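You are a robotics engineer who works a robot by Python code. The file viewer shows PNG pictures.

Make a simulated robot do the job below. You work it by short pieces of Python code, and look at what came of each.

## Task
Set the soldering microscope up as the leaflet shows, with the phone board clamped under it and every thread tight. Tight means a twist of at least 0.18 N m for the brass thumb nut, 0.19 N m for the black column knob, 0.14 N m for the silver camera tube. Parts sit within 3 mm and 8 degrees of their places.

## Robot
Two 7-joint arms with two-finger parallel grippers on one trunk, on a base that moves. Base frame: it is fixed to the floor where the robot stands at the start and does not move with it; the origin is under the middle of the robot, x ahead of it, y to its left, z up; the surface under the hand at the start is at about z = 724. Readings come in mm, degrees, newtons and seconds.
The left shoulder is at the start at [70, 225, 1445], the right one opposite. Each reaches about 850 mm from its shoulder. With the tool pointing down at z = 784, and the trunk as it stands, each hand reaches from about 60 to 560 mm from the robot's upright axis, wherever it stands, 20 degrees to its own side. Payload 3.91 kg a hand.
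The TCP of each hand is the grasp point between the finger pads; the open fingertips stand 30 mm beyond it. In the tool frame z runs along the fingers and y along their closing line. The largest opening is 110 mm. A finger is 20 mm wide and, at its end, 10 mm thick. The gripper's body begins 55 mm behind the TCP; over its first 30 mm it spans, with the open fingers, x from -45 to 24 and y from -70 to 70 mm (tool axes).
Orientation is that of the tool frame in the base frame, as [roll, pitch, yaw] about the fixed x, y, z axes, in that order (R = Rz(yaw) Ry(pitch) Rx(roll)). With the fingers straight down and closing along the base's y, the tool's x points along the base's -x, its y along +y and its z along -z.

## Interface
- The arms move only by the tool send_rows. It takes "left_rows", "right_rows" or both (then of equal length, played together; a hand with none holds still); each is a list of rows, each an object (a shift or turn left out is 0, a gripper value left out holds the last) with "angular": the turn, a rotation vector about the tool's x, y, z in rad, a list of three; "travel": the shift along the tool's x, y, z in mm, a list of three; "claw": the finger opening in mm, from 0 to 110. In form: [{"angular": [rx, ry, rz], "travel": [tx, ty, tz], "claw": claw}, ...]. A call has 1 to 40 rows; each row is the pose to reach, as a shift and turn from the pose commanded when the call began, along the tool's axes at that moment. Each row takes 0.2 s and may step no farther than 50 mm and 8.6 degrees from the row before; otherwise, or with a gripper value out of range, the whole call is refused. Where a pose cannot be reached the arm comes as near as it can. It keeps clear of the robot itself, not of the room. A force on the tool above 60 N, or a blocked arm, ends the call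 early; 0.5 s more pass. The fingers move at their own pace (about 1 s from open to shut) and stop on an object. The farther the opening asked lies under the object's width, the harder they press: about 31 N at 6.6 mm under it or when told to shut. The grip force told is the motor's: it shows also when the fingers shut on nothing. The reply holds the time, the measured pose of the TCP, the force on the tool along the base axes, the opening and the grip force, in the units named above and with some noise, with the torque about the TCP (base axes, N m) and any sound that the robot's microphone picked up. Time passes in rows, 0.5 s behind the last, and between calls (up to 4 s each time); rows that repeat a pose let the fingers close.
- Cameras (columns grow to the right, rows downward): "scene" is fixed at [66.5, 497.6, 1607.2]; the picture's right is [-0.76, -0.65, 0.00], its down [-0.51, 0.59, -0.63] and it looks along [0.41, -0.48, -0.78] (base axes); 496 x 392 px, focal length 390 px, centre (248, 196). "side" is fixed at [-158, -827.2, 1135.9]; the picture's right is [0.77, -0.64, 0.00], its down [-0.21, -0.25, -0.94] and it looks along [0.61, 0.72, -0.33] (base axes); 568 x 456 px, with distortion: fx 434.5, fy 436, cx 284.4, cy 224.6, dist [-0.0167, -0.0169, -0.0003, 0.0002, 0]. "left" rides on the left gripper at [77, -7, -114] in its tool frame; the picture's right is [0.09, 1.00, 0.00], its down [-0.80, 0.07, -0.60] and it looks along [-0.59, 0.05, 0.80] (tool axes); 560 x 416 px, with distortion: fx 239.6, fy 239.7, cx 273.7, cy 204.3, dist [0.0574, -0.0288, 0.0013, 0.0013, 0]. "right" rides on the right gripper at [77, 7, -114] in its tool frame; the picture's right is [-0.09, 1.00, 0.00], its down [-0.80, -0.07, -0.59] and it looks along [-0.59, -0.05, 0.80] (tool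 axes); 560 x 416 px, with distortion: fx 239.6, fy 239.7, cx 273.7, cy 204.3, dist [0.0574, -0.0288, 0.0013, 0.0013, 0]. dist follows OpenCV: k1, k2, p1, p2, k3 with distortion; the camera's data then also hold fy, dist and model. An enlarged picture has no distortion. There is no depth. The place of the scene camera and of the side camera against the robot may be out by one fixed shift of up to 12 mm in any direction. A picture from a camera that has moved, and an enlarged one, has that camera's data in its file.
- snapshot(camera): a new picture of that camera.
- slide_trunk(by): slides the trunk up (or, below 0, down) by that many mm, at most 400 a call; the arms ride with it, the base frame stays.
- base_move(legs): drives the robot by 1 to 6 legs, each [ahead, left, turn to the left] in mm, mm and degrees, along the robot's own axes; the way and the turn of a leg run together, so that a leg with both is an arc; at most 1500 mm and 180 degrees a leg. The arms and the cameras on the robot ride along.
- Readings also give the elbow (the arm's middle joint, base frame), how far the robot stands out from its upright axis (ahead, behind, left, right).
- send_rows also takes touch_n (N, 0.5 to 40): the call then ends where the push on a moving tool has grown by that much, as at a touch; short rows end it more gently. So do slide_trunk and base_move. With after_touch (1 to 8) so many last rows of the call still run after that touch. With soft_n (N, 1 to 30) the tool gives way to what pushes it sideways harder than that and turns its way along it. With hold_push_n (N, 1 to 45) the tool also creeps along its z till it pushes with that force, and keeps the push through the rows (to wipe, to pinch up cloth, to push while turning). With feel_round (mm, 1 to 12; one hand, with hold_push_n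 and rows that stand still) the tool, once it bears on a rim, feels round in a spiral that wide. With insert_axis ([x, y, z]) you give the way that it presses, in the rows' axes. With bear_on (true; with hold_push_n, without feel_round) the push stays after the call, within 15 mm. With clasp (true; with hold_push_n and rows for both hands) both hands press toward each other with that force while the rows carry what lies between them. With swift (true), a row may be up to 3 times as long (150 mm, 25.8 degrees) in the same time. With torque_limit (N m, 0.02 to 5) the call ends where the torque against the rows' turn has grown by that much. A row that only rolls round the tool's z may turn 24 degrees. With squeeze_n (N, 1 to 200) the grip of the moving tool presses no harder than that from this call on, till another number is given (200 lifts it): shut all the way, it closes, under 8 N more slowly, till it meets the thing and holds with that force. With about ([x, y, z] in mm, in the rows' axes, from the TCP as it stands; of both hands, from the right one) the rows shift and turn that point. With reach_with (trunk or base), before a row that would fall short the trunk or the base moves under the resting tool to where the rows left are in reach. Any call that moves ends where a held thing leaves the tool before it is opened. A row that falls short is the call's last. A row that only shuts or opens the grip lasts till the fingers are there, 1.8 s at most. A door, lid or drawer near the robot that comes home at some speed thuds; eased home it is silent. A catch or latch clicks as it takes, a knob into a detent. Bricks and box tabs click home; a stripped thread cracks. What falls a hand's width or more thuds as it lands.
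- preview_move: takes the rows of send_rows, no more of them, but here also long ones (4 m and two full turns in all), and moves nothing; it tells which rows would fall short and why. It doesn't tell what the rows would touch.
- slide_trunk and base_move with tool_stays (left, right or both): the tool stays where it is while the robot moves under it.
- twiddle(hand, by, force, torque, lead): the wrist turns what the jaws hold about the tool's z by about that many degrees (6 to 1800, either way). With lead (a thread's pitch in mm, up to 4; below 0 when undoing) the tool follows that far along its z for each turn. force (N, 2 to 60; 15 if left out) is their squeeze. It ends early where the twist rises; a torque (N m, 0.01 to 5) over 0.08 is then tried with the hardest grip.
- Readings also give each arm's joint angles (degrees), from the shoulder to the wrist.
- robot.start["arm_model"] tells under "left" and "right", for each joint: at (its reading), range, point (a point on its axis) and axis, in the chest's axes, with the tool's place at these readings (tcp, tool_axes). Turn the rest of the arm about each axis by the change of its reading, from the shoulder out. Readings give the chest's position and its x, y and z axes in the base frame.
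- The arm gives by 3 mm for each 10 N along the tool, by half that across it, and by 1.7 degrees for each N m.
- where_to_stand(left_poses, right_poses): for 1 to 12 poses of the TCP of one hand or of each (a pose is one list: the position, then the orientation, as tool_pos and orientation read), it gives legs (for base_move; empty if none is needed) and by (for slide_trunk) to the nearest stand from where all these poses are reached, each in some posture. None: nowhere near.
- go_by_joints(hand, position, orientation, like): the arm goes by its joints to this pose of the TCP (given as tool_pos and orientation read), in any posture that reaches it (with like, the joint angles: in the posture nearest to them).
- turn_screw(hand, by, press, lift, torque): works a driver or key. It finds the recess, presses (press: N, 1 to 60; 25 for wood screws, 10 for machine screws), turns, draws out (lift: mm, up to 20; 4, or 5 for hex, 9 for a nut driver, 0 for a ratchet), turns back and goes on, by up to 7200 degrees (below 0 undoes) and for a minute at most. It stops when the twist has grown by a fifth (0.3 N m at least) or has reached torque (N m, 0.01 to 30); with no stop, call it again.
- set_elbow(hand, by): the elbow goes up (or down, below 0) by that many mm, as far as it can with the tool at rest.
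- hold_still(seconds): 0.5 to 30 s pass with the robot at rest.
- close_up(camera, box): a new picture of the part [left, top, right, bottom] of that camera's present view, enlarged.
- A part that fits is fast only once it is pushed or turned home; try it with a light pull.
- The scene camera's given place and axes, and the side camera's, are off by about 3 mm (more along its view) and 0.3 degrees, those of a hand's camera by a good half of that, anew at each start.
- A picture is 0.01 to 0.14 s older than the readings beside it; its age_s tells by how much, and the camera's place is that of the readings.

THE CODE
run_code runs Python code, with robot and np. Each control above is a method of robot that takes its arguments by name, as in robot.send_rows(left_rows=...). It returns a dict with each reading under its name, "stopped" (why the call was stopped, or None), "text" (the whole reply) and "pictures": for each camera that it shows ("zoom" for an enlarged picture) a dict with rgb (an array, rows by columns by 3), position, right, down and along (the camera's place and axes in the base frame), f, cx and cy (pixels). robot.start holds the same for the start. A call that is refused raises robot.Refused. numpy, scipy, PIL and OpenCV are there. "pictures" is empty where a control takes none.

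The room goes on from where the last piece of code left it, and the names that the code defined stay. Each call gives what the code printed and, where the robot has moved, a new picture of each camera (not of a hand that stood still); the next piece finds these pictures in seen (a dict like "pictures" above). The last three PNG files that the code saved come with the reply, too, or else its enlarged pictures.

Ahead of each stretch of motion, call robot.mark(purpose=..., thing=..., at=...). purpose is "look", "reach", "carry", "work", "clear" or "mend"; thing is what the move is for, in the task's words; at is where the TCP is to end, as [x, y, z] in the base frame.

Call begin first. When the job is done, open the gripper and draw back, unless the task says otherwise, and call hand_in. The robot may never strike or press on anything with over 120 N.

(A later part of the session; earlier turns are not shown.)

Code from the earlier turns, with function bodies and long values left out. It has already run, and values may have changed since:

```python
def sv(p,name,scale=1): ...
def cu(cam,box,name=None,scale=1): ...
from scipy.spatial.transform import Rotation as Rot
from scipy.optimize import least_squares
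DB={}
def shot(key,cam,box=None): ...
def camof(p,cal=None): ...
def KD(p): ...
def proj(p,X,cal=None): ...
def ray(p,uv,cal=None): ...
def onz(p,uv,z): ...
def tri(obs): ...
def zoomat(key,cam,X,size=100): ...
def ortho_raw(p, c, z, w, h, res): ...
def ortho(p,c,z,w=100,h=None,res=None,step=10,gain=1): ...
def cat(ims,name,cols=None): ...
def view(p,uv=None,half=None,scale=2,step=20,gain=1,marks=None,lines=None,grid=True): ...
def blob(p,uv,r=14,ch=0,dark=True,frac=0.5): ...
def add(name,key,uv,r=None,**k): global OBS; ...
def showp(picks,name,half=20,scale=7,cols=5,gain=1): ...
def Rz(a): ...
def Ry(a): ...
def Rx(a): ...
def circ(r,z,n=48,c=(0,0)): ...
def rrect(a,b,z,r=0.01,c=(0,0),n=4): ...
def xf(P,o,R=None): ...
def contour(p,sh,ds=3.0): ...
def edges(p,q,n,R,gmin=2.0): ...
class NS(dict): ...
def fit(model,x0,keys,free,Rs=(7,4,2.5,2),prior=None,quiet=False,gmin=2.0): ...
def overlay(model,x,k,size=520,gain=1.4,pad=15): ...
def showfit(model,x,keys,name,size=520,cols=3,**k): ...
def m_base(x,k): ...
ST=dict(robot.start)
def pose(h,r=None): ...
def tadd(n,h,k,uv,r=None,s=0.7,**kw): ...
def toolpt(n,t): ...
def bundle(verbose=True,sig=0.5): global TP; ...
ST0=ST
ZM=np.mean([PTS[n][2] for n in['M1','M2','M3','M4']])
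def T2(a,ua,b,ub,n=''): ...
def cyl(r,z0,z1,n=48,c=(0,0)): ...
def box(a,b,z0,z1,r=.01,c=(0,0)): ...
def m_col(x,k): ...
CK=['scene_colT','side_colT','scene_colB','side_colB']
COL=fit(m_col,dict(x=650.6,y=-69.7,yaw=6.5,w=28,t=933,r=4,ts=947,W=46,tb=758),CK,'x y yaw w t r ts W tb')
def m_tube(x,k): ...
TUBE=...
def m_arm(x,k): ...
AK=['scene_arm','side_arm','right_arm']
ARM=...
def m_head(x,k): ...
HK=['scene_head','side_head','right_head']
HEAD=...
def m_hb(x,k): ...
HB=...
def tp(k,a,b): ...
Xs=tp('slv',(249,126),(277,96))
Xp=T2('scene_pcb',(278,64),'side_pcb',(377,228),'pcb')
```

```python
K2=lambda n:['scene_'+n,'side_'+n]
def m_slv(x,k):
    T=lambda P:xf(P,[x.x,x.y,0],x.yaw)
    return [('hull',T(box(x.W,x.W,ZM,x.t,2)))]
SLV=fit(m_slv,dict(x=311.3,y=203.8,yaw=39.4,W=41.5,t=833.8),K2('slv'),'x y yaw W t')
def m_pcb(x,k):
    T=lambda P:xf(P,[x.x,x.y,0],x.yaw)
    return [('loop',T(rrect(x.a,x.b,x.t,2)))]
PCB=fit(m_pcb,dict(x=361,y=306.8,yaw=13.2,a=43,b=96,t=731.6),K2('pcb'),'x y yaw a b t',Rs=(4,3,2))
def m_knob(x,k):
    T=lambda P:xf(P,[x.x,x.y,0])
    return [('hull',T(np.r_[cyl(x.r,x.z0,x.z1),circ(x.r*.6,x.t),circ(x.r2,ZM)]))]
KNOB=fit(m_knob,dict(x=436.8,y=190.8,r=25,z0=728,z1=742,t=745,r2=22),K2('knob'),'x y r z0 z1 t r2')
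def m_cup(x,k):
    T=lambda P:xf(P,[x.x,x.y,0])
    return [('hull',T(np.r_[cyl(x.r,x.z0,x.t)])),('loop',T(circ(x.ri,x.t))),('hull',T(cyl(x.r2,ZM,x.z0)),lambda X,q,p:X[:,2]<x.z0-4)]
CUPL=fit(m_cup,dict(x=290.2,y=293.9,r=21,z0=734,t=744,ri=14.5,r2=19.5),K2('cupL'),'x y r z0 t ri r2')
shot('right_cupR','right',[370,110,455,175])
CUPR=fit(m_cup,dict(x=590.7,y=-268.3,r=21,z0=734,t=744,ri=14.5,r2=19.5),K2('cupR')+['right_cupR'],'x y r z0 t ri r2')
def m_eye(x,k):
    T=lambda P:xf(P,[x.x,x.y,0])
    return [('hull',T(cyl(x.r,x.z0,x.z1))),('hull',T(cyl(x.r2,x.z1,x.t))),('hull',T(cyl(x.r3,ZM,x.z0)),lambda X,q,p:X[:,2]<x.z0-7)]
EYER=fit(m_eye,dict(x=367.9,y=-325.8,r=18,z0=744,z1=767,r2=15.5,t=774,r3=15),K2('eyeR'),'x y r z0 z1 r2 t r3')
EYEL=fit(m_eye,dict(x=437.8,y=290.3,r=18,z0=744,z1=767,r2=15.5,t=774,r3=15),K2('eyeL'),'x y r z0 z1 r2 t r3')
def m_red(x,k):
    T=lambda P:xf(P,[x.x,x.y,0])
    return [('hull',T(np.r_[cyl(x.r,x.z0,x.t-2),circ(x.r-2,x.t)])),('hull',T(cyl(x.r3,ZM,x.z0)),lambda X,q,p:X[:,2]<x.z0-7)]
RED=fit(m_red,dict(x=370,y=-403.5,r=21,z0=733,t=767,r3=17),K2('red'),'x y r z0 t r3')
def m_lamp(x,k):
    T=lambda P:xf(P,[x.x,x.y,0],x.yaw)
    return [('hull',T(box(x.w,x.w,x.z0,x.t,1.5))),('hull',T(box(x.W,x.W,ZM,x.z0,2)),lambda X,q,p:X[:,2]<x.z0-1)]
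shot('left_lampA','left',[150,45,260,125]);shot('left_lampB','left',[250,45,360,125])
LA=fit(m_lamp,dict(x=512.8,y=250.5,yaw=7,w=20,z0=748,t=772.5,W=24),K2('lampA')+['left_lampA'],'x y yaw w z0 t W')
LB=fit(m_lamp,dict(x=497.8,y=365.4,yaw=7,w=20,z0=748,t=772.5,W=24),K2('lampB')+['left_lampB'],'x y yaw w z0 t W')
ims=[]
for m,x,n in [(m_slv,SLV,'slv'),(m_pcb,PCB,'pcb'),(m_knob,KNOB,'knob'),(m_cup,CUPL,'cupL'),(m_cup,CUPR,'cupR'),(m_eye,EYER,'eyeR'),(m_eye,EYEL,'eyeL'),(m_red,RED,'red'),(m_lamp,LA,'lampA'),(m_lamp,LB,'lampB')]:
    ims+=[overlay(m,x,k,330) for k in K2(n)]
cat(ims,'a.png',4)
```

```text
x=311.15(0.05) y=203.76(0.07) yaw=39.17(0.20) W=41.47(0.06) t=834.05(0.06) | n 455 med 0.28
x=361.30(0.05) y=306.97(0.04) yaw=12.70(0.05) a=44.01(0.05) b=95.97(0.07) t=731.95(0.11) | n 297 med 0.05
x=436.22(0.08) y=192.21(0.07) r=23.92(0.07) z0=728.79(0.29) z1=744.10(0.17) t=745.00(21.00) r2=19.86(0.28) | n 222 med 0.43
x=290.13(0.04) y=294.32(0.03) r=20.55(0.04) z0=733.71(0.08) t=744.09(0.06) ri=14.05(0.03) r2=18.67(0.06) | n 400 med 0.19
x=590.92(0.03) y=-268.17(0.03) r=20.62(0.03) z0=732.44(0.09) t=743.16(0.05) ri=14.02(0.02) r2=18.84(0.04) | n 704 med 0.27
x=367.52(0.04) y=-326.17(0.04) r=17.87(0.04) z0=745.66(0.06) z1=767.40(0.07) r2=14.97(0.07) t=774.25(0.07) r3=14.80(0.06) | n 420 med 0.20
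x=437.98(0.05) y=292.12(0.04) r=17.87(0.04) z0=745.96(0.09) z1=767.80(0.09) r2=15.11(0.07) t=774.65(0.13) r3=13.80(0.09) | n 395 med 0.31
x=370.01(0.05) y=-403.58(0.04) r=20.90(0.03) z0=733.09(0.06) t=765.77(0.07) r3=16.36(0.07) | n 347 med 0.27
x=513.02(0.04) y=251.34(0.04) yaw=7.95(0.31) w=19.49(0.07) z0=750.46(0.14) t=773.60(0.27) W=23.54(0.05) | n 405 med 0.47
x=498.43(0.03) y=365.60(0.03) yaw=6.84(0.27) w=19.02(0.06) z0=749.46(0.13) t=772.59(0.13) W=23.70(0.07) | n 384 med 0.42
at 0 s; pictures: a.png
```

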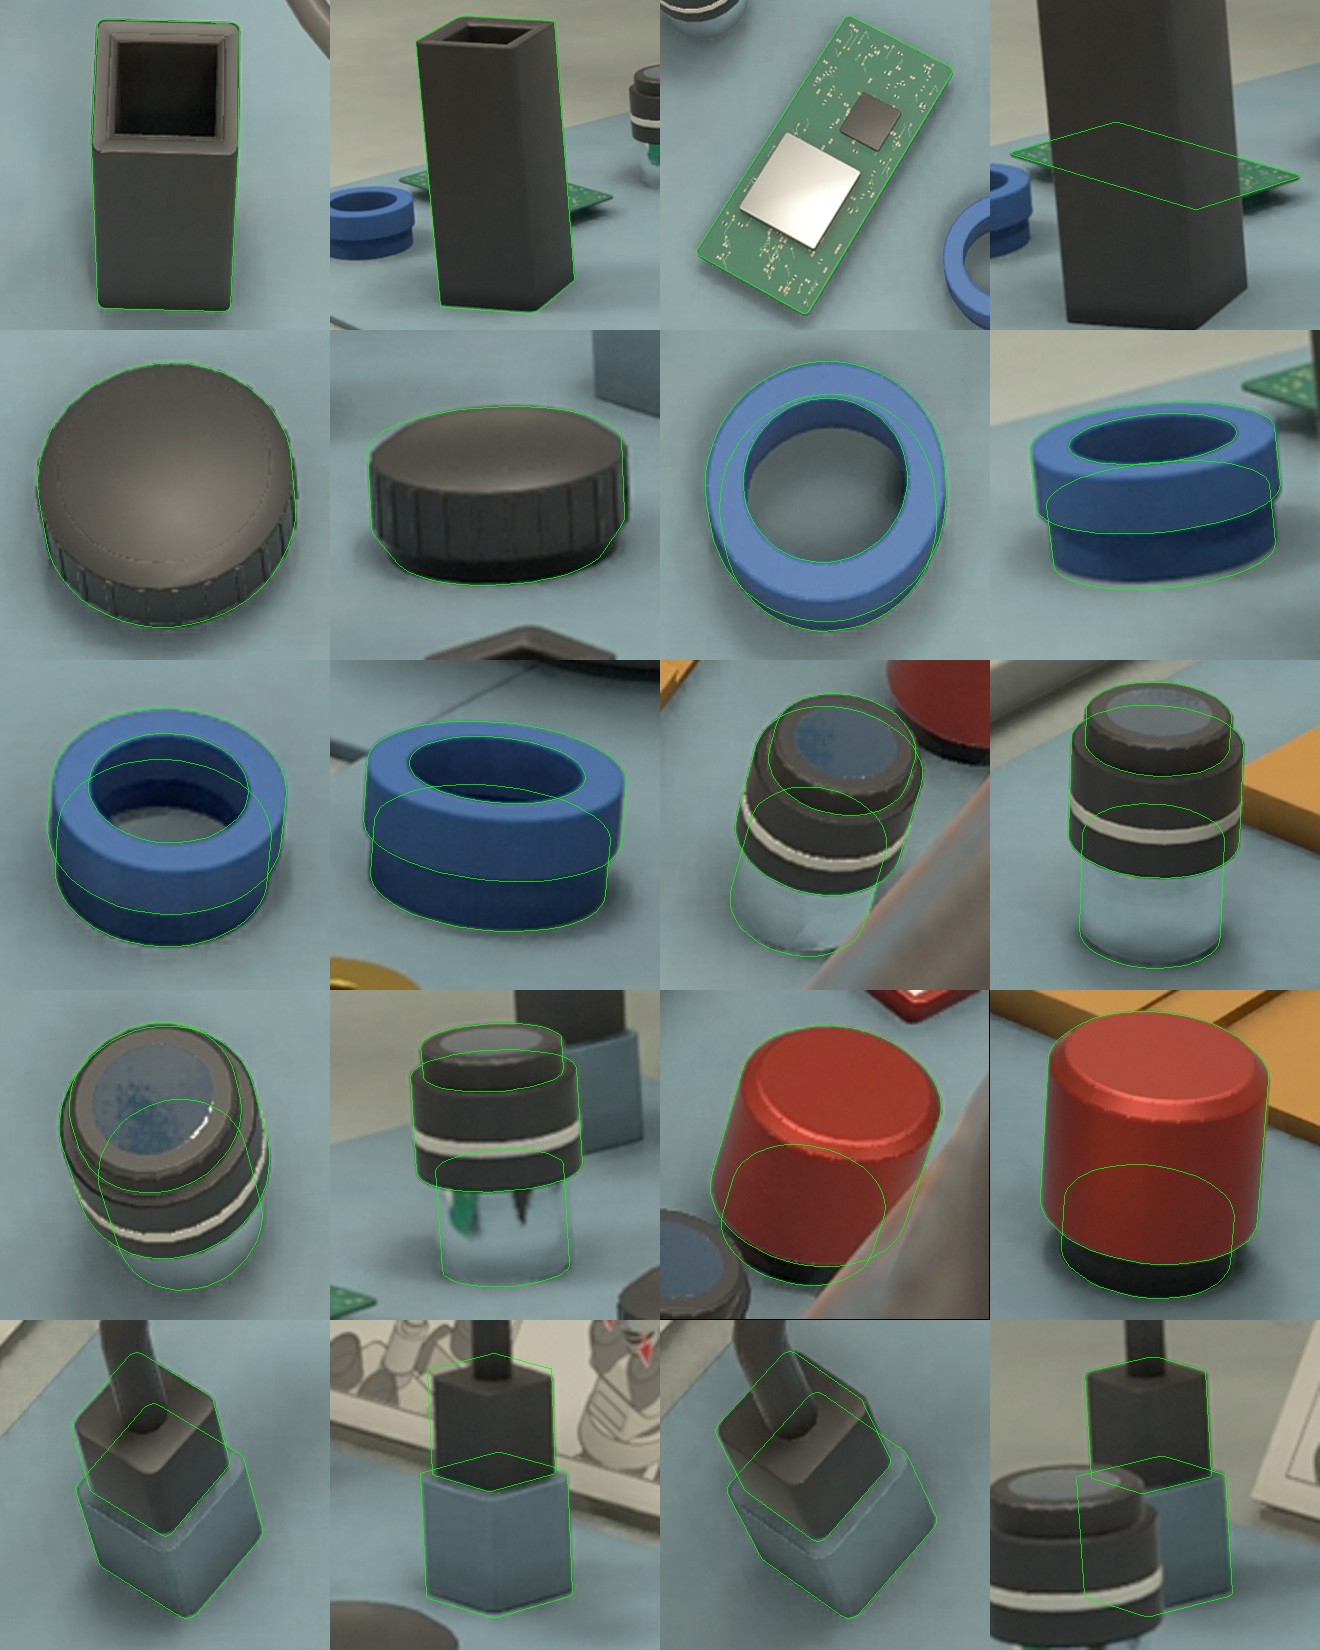

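```python
def m_hold(x,k):
    T=lambda P:xf(P,[x.x,x.y,0],x.yaw); S=[]
    S.append(('loop',T(rrect(x.a,x.b,x.t,3)),lambda X,q,p:abs((X[:,:2]-[x.x,x.y])@Rz(x.yaw)[:2,1])>x.c+2))
    for s in(1,-1):
        S.append(('loop',T(rrect(x.h1,x.h1,x.t,c=(0,s*x.a1)))));S.append(('loop',T(rrect(x.h2,x.h2,x.t,c=(0,s*x.a2)))))
        S.append(('line',T([[x.ra/2,s*x.c,x.t],[x.ra/2,s*x.rb/2,x.t],[-x.ra/2,s*x.rb/2,x.t],[-x.ra/2,s*x.c,x.t]])))
        S.append(('line',T([[s*x.a/2,-x.c+3,x.zc],[s*x.a/2,x.c-3,x.zc]])))
    return S
HKs=['scene_hA','scene_hB','side_hA','side_hB','right_hA','right_hB','right_hD']
HOLD=fit(m_hold,dict(x=456.7,y=-394.4,yaw=6.35,a=60,b=200,t=733.4,c=36,h1=6.7,h2=5.7,a1=68.2,a2=86.2,ra=45,rb=97,zc=728),HKs,'x y yaw a b t h1 h2 a1 a2 ra rb zc',Rs=(9,5,3,2))
def m_clamp(x,k):
    T=lambda P:xf(P,[x.x,x.y,0],x.yaw)
    return [('hull',T(box(x.a,x.b,ZM,x.t-.3,2.5,(0,x.c)))),('loop',T(rrect(x.h1,x.h1,x.t))),('loop',T(rrect(x.h2,x.h2,x.t,c=(0,-18.05))))]
CA=fit(m_clamp,dict(x=535.6,y=-433.3,yaw=11.6,a=22,b=54,t=730.2,c=0,h1=6.7,h2=5.7),['scene_hB','side_hB','right_hB'],'x y yaw a b t c h1 h2')
CB=fit(m_clamp,dict(x=386.8,y=-505.7,yaw=-15.5,a=22,b=54,t=730.2,c=0,h1=6.7,h2=5.7),['scene_hC','side_hC','right_hC'],'x y yaw a b t c h1 h2')
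def m_nut(x,k):
    T=lambda P:xf(P,[x.x,x.y,0])
    return [('hull',T(cyl(x.r,x.z0,x.t))),('loop',T(circ(x.ri,x.t)))]
NK=['scene_hA','side_hA','right_hA']
N1=fit(m_nut,dict(x=512.8,y=-300.1,r=13,z0=728,t=738.2,ri=3.2),NK,'x y r z0 t ri')
N2=fit(m_nut,dict(x=524,y=-361.1,r=13,z0=728,t=738.2,ri=3.2),NK,'x y r z0 t ri')
cat([overlay(m_hold,HOLD,k,420) for k in HKs[:6]]+[overlay(m_clamp,CA,k,420) for k in['scene_hB','side_hB','right_hB']]+[overlay(m_nut,N1,k,420) for k in NK],'a.png',4)
shot('l3','side',[245,125,305,170])
shot('l3b','scene',[65,125,145,195])
cat([view(DB['side_pcb'],(290,220),(130,70),6,50,2.0,grid=False),view(DB['l3'],(330,210),(130,90),6,50,1.2,grid=False)],'b.png',1)
```

```text
x=457.00(0.01) y=-394.48(0.01) yaw=6.31(0.01) a=58.05(0.02) b=196.36(0.03) t=733.05(0.02) h1=6.93(0.04) h2=5.94(0.04) a1=68.26(0.02) a2=86.32(0.03) ra=45.13(0.05) rb=97.20(0.03) zc=728.15(0.02) | n 2485 med 0.20
x=535.91(0.02) y=-433.44(0.04) yaw=11.56(0.07) a=21.76(0.04) b=53.31(0.06) t=730.15(0.04) c=0.99(0.05) h1=6.87(0.08) h2=5.84(0.08) | n 514 med 0.15
x=387.05(0.01) y=-505.82(0.02) yaw=-15.53(0.04) a=21.34(0.03) b=53.36(0.04) t=730.26(0.03) c=1.00(0.03) h1=6.91(0.04) h2=5.92(0.05) | n 588 med 0.12
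x=513.04(0.05) y=-300.54(0.05) r=12.60(0.05) z0=727.81(0.15) t=738.36(0.10) ri=3.84(0.06) | n 299 med 0.48
x=524.09(0.05) y=-361.51(0.04) r=12.65(0.04) z0=727.92(0.13) t=738.30(0.09) ri=3.81(0.06) | n 291 med 0.44
at 0 s; pictures: a.png
```

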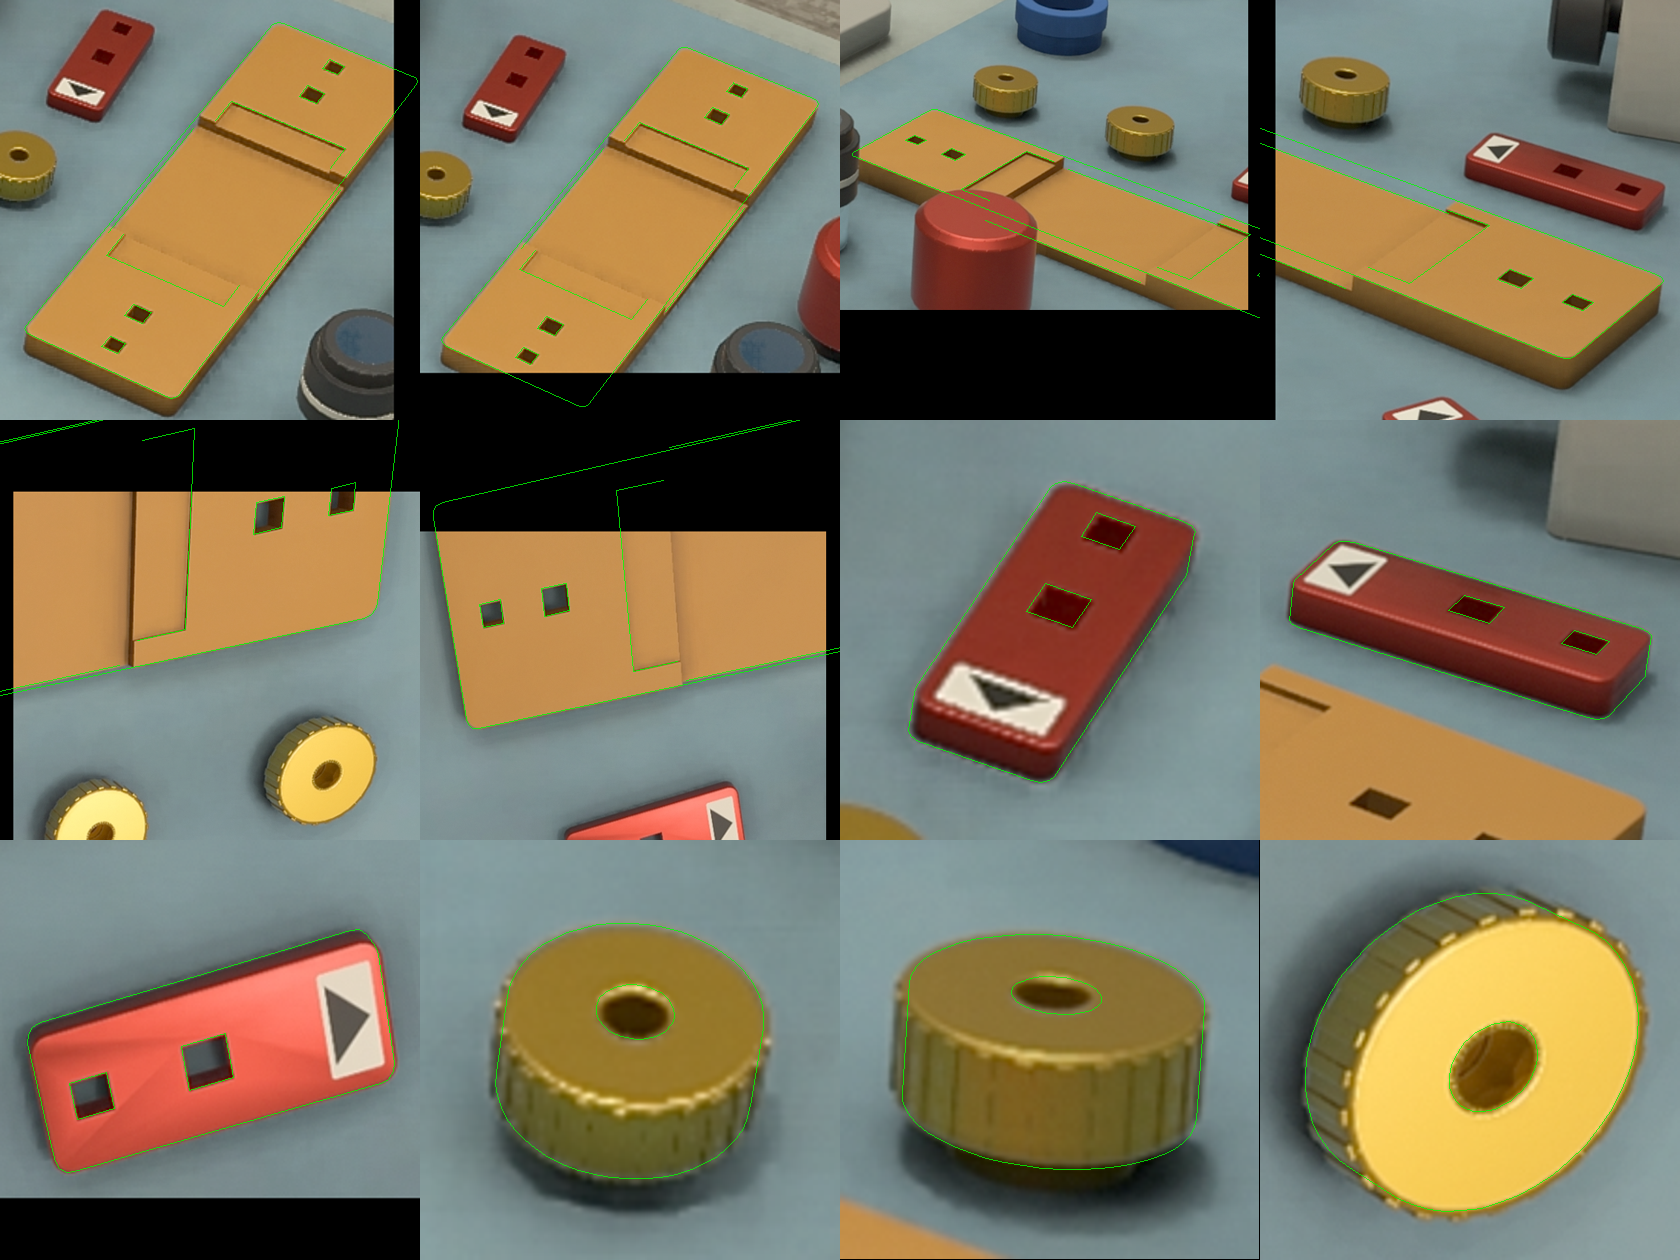

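```python
view(DB['side_pcb'],(290,220),(130,70),5,50,2.0,grid=False).save('a.png')
shot('l4','side',[262,125,332,175])
shot('l5','left',[20,225,110,310])
cat([view(DB['l3'],(330,230),(120,90),3.5,50,1.2,grid=False),view(DB['l4'],(250,220),(120,90),3.5,50,1.2,grid=False)],'b.png',2)
shot('l6','left',[55,120,130,178])
cat([view(DB['l6'],scale=1.5,grid=False).rotate(180),view(DB['l5'],scale=1.5,grid=False).rotate(180)],'c.png')
```

```text
at 0 s; pictures: a.png, b.png, c.png
```

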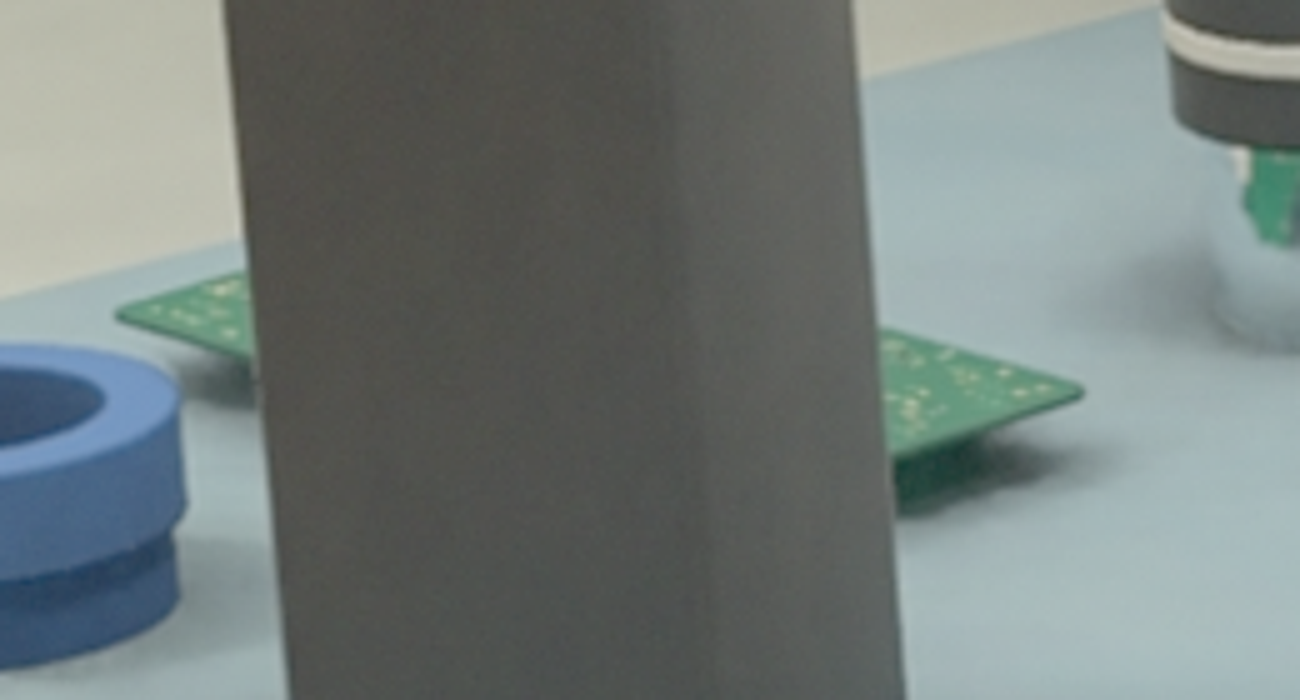

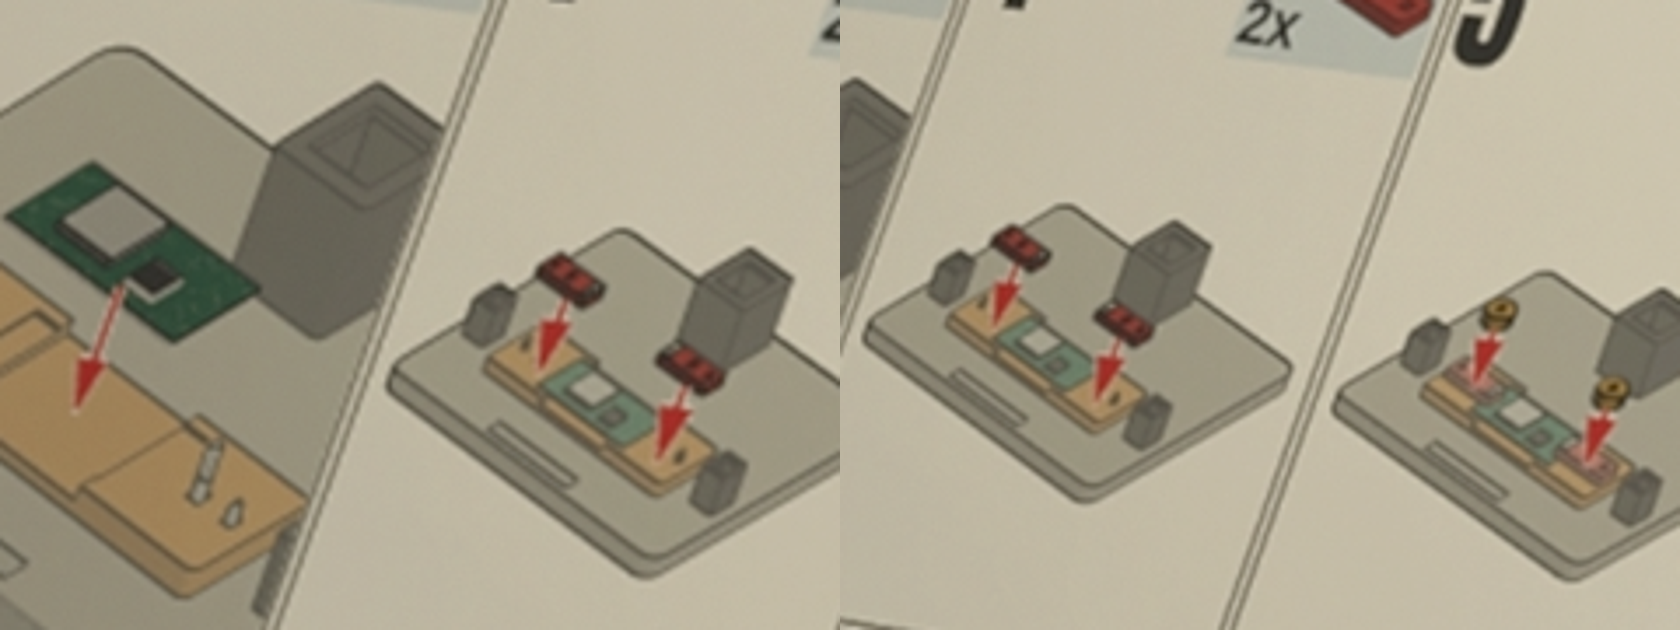

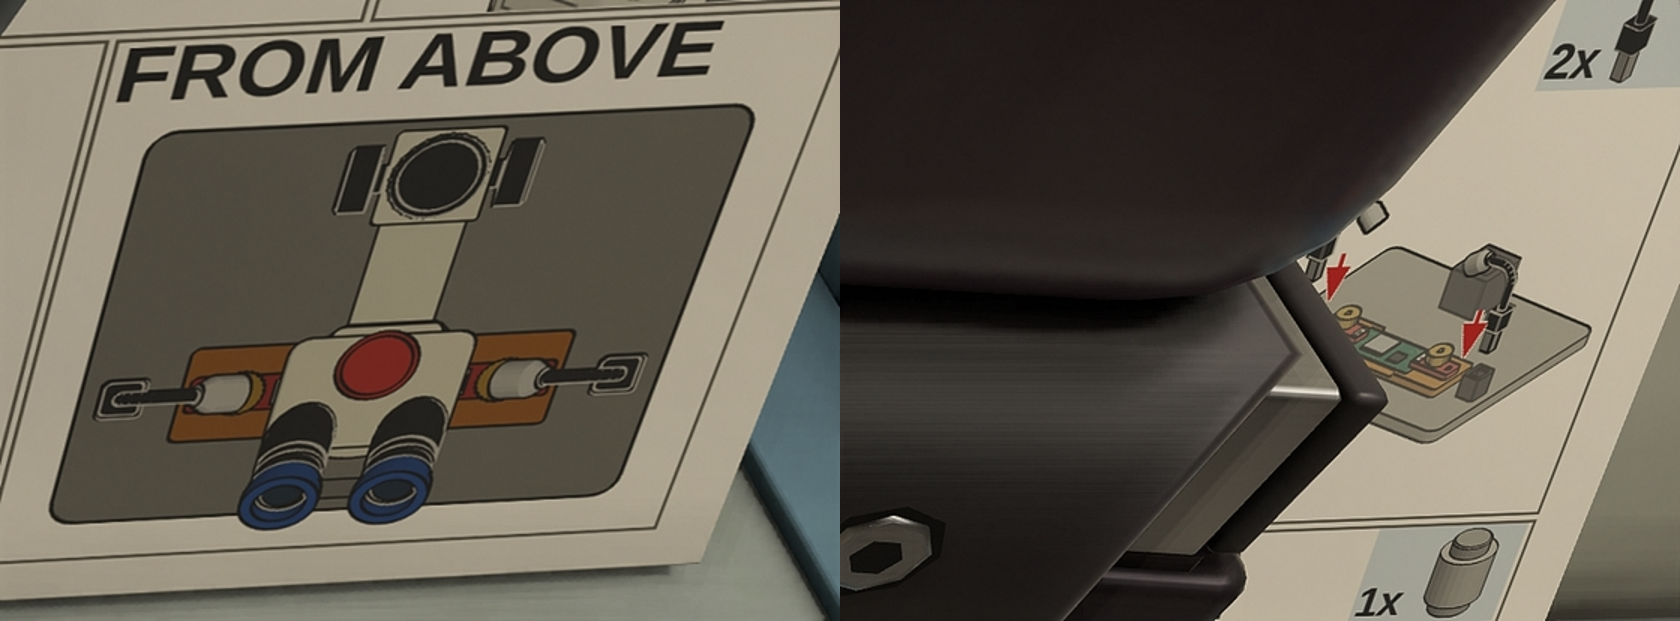

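```python
AM=robot.start['arm_model']
R0=np.diag([-1.,1,-1])
def RD(phi,tilt=0): return Rz(phi)@Ry(-tilt)@R0   # tilt>0: fingers point ahead
def fk(h,q,full=False):
    m=AM[h];R=np.eye(3);t=np.zeros(3);pts=[]
    for i in range(7):
        a=np.array(m['axis'][i]);a/=np.linalg.norm(a);p=np.array(m['point'][i]);pts.append(R@p+t)
        Ri=Rot.from_rotvec(a*np.radians(q[i]-m['at'][i])).as_matrix();t=t+R@(p-Ri@p);R=R@Ri
    P=R@m['tcp']+t;Rt=R@np.array(m['tool_axes']).T
    return (P,Rt,np.array(pts)) if full else (P,Rt)
def ik(h,P,R,chest,q0=None,w=0.02):
    m=AM[h];lo,hi=np.array(m['range']).T;q0=np.array(m['at'] if q0 is None else q0,float)
    def res(q):
        p,r=fk(h,q);return np.r_[p+chest-P,300*Rot.from_matrix(r@R.T).as_rotvec(),w*(q-q0)*[1,1,1,.3,2,.5,.1]]
    s=least_squares(res,np.clip(q0,lo+2,hi-2),bounds=(lo+1,hi-1),max_nfev=60)
    return s.x,np.linalg.norm(s.fun[:6])
PL=[('right','hold',[457,-394,754],96,0),('right','holdP',[367,-85,769],97,0),('right','clB',[387,-506,754],75,0),('right','clBP',[358,-18,779],-83,0),('right','clA',[536,-433,754],101,0),
('right','col',[651,-69,960],7,0),('right','arm',[668,-403,760],-62,0),('right','armP',[440,-76,1000],97,0),('right','head',[703,-212,820],-67,0),('right','headP',[367,-85,1030],7,0),
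('right','tube',[745,-74,765],7,0),('right','red',[380,-84,1070],7,0),('right','eye',[290,-125,1035],7,36),
('left','pcb',[361,307,758],-77,0),('left','pcbP',[367,-85,774],-83,0),('left','lampP',[384,-213,800],-83,0),('left','lampB',[498,366,790],97,0),('left','slv',[311,204,820],-51,0),('left','slvP',[491,-69,1070],-83,0),('left','eye',[285,-66,1035],7,36)]
for bx,tz in [(0,1300),(120,1350),(150,1300)]:
    print('---',bx,tz)
    for h,n,P,phi,ti in PL:
        q0=np.array(AM[h]['at']);az=np.degrees(np.arctan2(P[1]-(225 if h=='left' else -225),P[0]-70-bx))
        q0[2]=az if h=='left' else -az; q0[6]=(phi-az)*(1 if h=='left' else -1)
        q,e=ik(h,np.array(P,float),RD(phi,ti),np.array([6+bx,0,tz]),q0)
        print(h,n,np.round(q),'%.1f'%e,np.round(fk(h,q,1)[2][3]+[6+bx,0,tz]))
```

```text
--- 0 1300
right hold [   8.    3.   23.   74.    3.  -83. -122.] 0.0 [ 133. -249. 1008.]
right holdP [ -9.   4. -25.  96.   3. -86. -74.] 0.0 [  43. -236. 1001.]
right clB [   7.    6.   41.   73.    3.  -83. -120.] 0.0 [ 124. -268. 1008.]
right clBP [ -4.   3. -36.  93.   3. -88. 116.] 0.0 [  66. -227. 1000.]
right clA [  27.   11.   22.   47.    3.  -76. -128.] 0.0 [ 223. -289. 1050.]
right col [ 48. -11. -10.  48.   3. -98.   6.] 0.0 [ 304. -161. 1121.]
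right arm [ 55.  14.  10.   7.   0. -59.  45.] 47.8 [ 320. -299. 1151.]
right armP [   7.   -3.  -22.  111.    0. -114.  -75.] 37.1 [ 128. -201. 1006.]
right head [ 61.  -1.  -0.   7.   0. -65.  68.] 30.4 [ 343. -219. 1173.]
right headP [  -7.    3.  -25.  130.    0. -114.   18.] 60.5 [  55. -232. 1000.]
right tube [ 58. -11.  -7.   7.   0. -57.   5.] 97.9 [ 330. -166. 1161.]
right red [  -4.    2.  -24.  131.    0. -114.   17.] 87.1 [  68. -226. 1000.]
right eye [  78.   32. -138.  143.   83.  -99.   41.] 58.0 [ 322. -373. 1231.]
left pcb [-14.  -4.  16.  98.  -3. -84. -90.] 0.0 [  18.  212. 1005.]
left pcbP [  7.  -7. -46.  76.  -3. -86. -34.] 0.0 [ 121.  175. 1008.]
left lampP [ 23. -22. -50.  52. -28. -80.  -2.] 16.8 [ 191.   99. 1056.]
left lampB [ 13.   4.  18.  74.  -3. -88.  81.] 0.0 [ 157.  255. 1014.]
left slv [-27.   2.  -4. 118.  -3. -91. -44.] 0.0 [ -48.  235. 1024.]
left slvP [  31.  -20.  -29.   83.   -0. -114.  -48.] 46.0 [ 231.  114. 1072.]
left eye [  35.   13.  -87.  127.   -0. -114.   92.] 28.3 [ 243.  273. 1058.]
--- 120 1350
right hold [  -8.   -6.   32.   85.    3.  -76. -132.] 0.0 [ 169. -206. 1051.]
right holdP [-22.  16. -35. 101.   1. -75. -60.] 0.0 [  97. -295. 1074.]
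right clB [  -2.   -4.   55.   80.    4.  -76. -134.] 0.0 [ 194. -221. 1050.]
right clBP [-13.  15. -49.  98.   2. -78. 132.] 0.0 [ 137. -287. 1062.]
right clA [   7.    3.   31.   67.    3.  -75. -135.] 0.0 [ 245. -253. 1056.]
right col [  21.   -7.  -18.   82.    4. -104.    9.] 0.0 [ 316. -184. 1081.]
right arm [ 34.  11.  18.  30.   3. -65.  39.] 0.0 [ 371. -288. 1119.]
right armP [ -11.    7.  -30.  128.    0. -114.  -66.] 5.3 [ 149. -249. 1054.]
right head [ 29.  -1.  -1.  50.   2. -79.  66.] 0.0 [ 354. -218. 1098.]
right headP [ -22.   16.  -35.  143.    0. -114.   31.] 12.4 [  99. -297. 1074.]
right tube [ 50. -12. -10.   7.   0. -55.   8.] 32.2 [ 428. -160. 1178.]
right red [ -20.   14.  -34.  143.    0. -114.   29.] 42.8 [ 107. -286. 1069.]
right eye [   6.   43.  -80.  143.  -83. -114.  157.] 51.5 [ 219. -415. 1120.]
left pcb [ -30.  -12.   22.  103.   -2.  -71. -100.] 0.0 [  58.  169. 1086.]
left pcbP [ -1.   2. -60.  82.  -3. -79. -19.] 0.0 [ 197.  221. 1050.]
left lampP [ 10. -20. -65.  57.  -3. -79. -14.] 0.0 [ 246.  108. 1079.]
left lampB [ -7.  -2.  25.  89.  -3. -82.  75.] 0.0 [ 175.  221. 1050.]
left slv [-49.   9.  -7. 121.  -3. -72. -37.] 0.0 [ -19.  270. 1139.]
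left slvP [   9.   -9.  -44.  107.   -0. -114.  -39.] 46.5 [ 254.  164. 1063.]
left eye [  38.   10. -109.  127.   -0. -114.  115.] 48.3 [ 368.  259. 1110.]
--- 150 1300
right hold [ -13.  -10.   34.   99.    3.  -83. -134.] 0.0 [ 170. -186. 1007.]
right holdP [-26.  22. -39. 114.   3. -80. -56.] 0.0 [ 111. -326. 1040.]
right clB [  -5.   -8.   59.   93.    3.  -84. -137.] 0.0 [ 207. -199. 1001.]
right clBP [-15.  21. -54. 110.   3. -85. 137.] 0.0 [ 160. -315. 1020.]
right clA [   0.   -0.   33.   84.    3.  -84. -137.] 0.0 [ 240. -235. 1001.]
right col [  19.   -5.  -20.   94.    4. -114.   10.] 0.0 [ 335. -189. 1025.]
right arm [ 20.   7.  20.  59.   3. -80.  38.] 0.0 [ 342. -270. 1030.]
right armP [ -17.   11.  -32.  139.    0. -114.  -63.] 33.9 [ 152. -270. 1011.]
right head [ 20.  -1.  -2.  70.   3. -91.  66.] 0.0 [ 343. -220. 1026.]
right headP [ -20.   18.  -40.  143.    0. -114.   37.] 59.4 [ 138. -303. 1023.]
right tube [ 39. -11. -12.  32.   2. -72.   7.] 0.0 [ 421. -165. 1084.]
right red [ -18.   15.  -39.  143.    0. -114.   34.] 90.9 [ 147. -289. 1016.]
right eye [   5.   41.  -80.  143.  -81. -114.  154.] 102.3 [ 245. -405. 1062.]
left pcb [ -37.  -18.   24.  116.   -3.  -75. -104.] 0.0 [  62.  139. 1060.]
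left pcbP [ -3.   6. -64.  94.  -3. -87. -16.] 0.0 [ 215.  240. 1000.]
left lampP [  6. -16. -68.  71.  -3. -88. -11.] 0.0 [ 260.  124. 1020.]
left lampB [-12.  -6.  27. 103.  -3. -89.  72.] 0.0 [ 177.  204. 1004.]
left slv [-59.  12.  -7. 133.  -3. -74. -35.] 0.0 [ -19.  287. 1129.]
left slvP [   6.   -7.  -47.  116.    0. -114.  -36.] 82.8 [ 268.  174. 1008.]
left eye [  38.   11. -109.  134.   -0. -114.  114.] 86.3 [ 400.  267. 1062.]
at 0 s; pictures: none, as the robot has not moved
```

```python
import time
def ikg(h,P,R,bx,tz,by=0,phi=None):
    q0=np.array(AM[h]['at']);az=np.degrees(np.arctan2(P[1]-by-(225 if h=='left' else -225),P[0]-70-bx))
    if phi is None: phi=np.degrees(np.arctan2(-R[0,1],R[1,1]))
    q0[2]=az if h=='left' else -az; q0[6]=np.clip((phi-az)*(1 if h=='left' else -1),-165,165)
    return ik(h,np.array(P,float),R,np.array([6+bx,by,tz]),q0)
t0=time.time()
ST_=[(-100,1445),(0,1445),(60,1445),(100,1400),(100,1445),(150,1380),(150,1445),(200,1380),(200,1445)]
print(ST_)
PL2=PL+[('right','eyeV',[305,-122,1020],7,0),('left','eyeV',[300,-64,1020],7,0),('right','eye18',[300,-122,1025],7,18),('left','knobP',[491,-69,1000],0,0)]
for h,n,P,phi,ti in PL2:
    s=''
    for bx,tz in ST_:
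        q,e=ikg(h,P,RD(phi,ti),bx,tz,phi=phi)
        s+=('   X%-7d'%e if e>1 else ' %3d/%4d  '%(q[3],q[5]))
    print('%-6s%-7s'%(h,n),s)
print(time.time()-t0)
```

```text
[(-100, 1445), (0, 1445), (60, 1445), (100, 1400), (100, 1445), (150, 1380), (150, 1445), (200, 1380), (200, 1445)]
right hold       X53       22/ -50    46/ -57    69/ -67    56/ -58    82/ -70    64/ -59    87/ -69    71/ -58  
right holdP     34/ -56    62/ -62    72/ -61    88/ -67    76/ -60    97/ -68    81/ -59   100/ -66    85/ -57  
right clB        X44       20/ -49    42/ -56    65/ -67    50/ -58    76/ -70    57/ -58    79/ -70    61/ -59  
right clBP      30/ -56    59/ -63    69/ -63    85/ -71    74/ -63    94/ -72    78/ -62    97/ -71    81/ -61  
right clA        X112       X49        X15       47/ -64    22/ -50    65/ -70    43/ -56    74/ -70    54/ -58  
right col        X84        X7        48/ -83    70/ -95    62/ -87    85/-101    76/ -91    96/-103    87/ -93  
right arm        X193       X123       X83        X30        X57       31/ -62     X27       51/ -68    13/ -47  
right armP      73/ -95    96/ -99   106/-100   119/-107   113/ -99   128/-109   120/ -97   134/-106   125/ -95  
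right head       X171       X95        X52       12/ -59     X24       53/ -76    28/ -60    68/ -80    50/ -67  
right headP     95/-104   113/-105   122/-103   133/-109   127/-101   142/-109   133/ -98     X5       137/ -94  
right tube       X242       X168       X126       X72        X99        X27        X66       23/ -59     X34     
right red       96/-109   115/-111   125/-110     X12      131/-109     X20      137/-106     X36      142/-102  
right eye      125/ -63   135/ -41   138/ -33     X9       138/ -28     X28      138/-105     X35        X2      
left  pcb       37/ -55    64/ -60    73/ -59    89/ -64    78/ -57    98/ -64    82/ -55   101/ -60    85/ -52  
left  pcbP       X33       32/ -56    47/ -60    67/ -70    54/ -61    77/ -74    60/ -62    81/ -74    64/ -62  
left  lampP      X96        X56        X37        X8         X26       52/ -74     X15       57/ -75     X6      
left  lampB      X50       30/ -58    52/ -64    74/ -73    62/ -65    87/ -76    71/ -65    94/ -75    78/ -65  
left  slv       73/ -71    89/ -68    96/ -65   109/ -68    99/ -62   117/ -64   102/ -57   118/ -58   104/ -51  
left  slvP      44/ -92    75/-104    88/-107     X10       96/-109     X30      103/-110     X33      110/-111  
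left  eye      102/ -92   110/-101   112/-107     X14      113/-111     X43        X8         X62        X25     
right eyeV     108/-103   124/-100   131/ -96   142/-100   135/ -92     X20      139/ -87     X34      141/ -82  
left  eyeV      89/-101   104/-103   110/-103   119/-110   114/-103   124/-113   117/-102   126/-113   118/-102  
right eye18    118/ -84   132/ -79   137/ -76     X9       140/ -76     X36      141/ -81     X34      141/ -89  
left  knobP     27/ -79    66/ -93    80/ -97    93/-105    87/ -98   103/-110    95/ -99   109/-110   102/-100  
22.737248182296753
at 0 s; pictures: none, as the robot has not moved
```

```python
def brief(r,hs=('left','right')):
    s='t=%.1f stop=%s'%(r['time'],r['stopped'])
    for h in hs:
        s+='\n %s P%s O%s F%s T%s w=%.1f g=%.1f q%s'%(h,r[h+'_tool_pos'],r[h+'_orientation'],r[h+'_force'],r[h+'_torque'],r[h+'_grip_width'],r[h+'_gripper_force'],np.round(r[h+'_joint angles']).astype(int).tolist())
    extra=[l for l in r['text'].split('\n') if not l.startswith(('time','left_','right_','trunk travel','robot x','stands out','chest'))]
    print(s,'\n chest',r.get('chest position'),extra)
def upd(r):
    global ST
    ST={k:v for k,v in r.items() if k!='pictures'}; return r
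_shot0=shot
def shot(key,cam,box=None):
    p=_shot0(key,cam,box); p['st']=ST; return p
for k in DB: DB[k].setdefault('st',ST0)
robot.mark(purpose='reach',thing='orange board holder',at=[457,-394,755])
r=upd(robot.base_move(legs=[[200,0,0]],tool_stays='both')); brief(r); print(r['robot x, y, heading'])
r=upd(robot.slide_trunk(by=-55)); brief(r)
```

```text
t=1.1 stop=None
 left P[526.3, 312.1, 989.5] O[179.9, 0.0, -180.0] F[-0.4, -0.1, -0.1] T[0.0, 0.01, 0.01] w=109.8 g=0.1 q[14, 2, 12, 83, -3, -97, -9]
 right P[476.7, -502.2, 1041.8] O[179.9, 0.1, 180.0] F[0.3, 0.6, 0.0] T[0.02, 0.01, 0.01] w=110.0 g=0.0 q[17, 12, 33, 82, 3, -103, -37] 
 chest [15.2, -1.2, 1444.9] ['cut short: leg 1']
[7.6, -1.6, 0.0]
t=2.4 stop=None
 left P[526.3, 310.8, 935.8] O[179.9, -0.1, -180.0] F[0.2, -0.5, 1.2] T[0.0, 0.0, -0.03] w=109.8 g=0.0 q[14, 3, 11, 83, -1, -96, -10]
 right P[477.6, -502.3, 986.7] O[179.9, 0.0, 180.0] F[0.3, -0.3, 0.5] T[0.01, 0.04, -0.02] w=110.0 g=0.0 q[17, 12, 33, 82, 3, -103, -37] 
 chest [15.6, -0.7, 1392.9] []
at 2 s; pictures: scene, right, left, side
```

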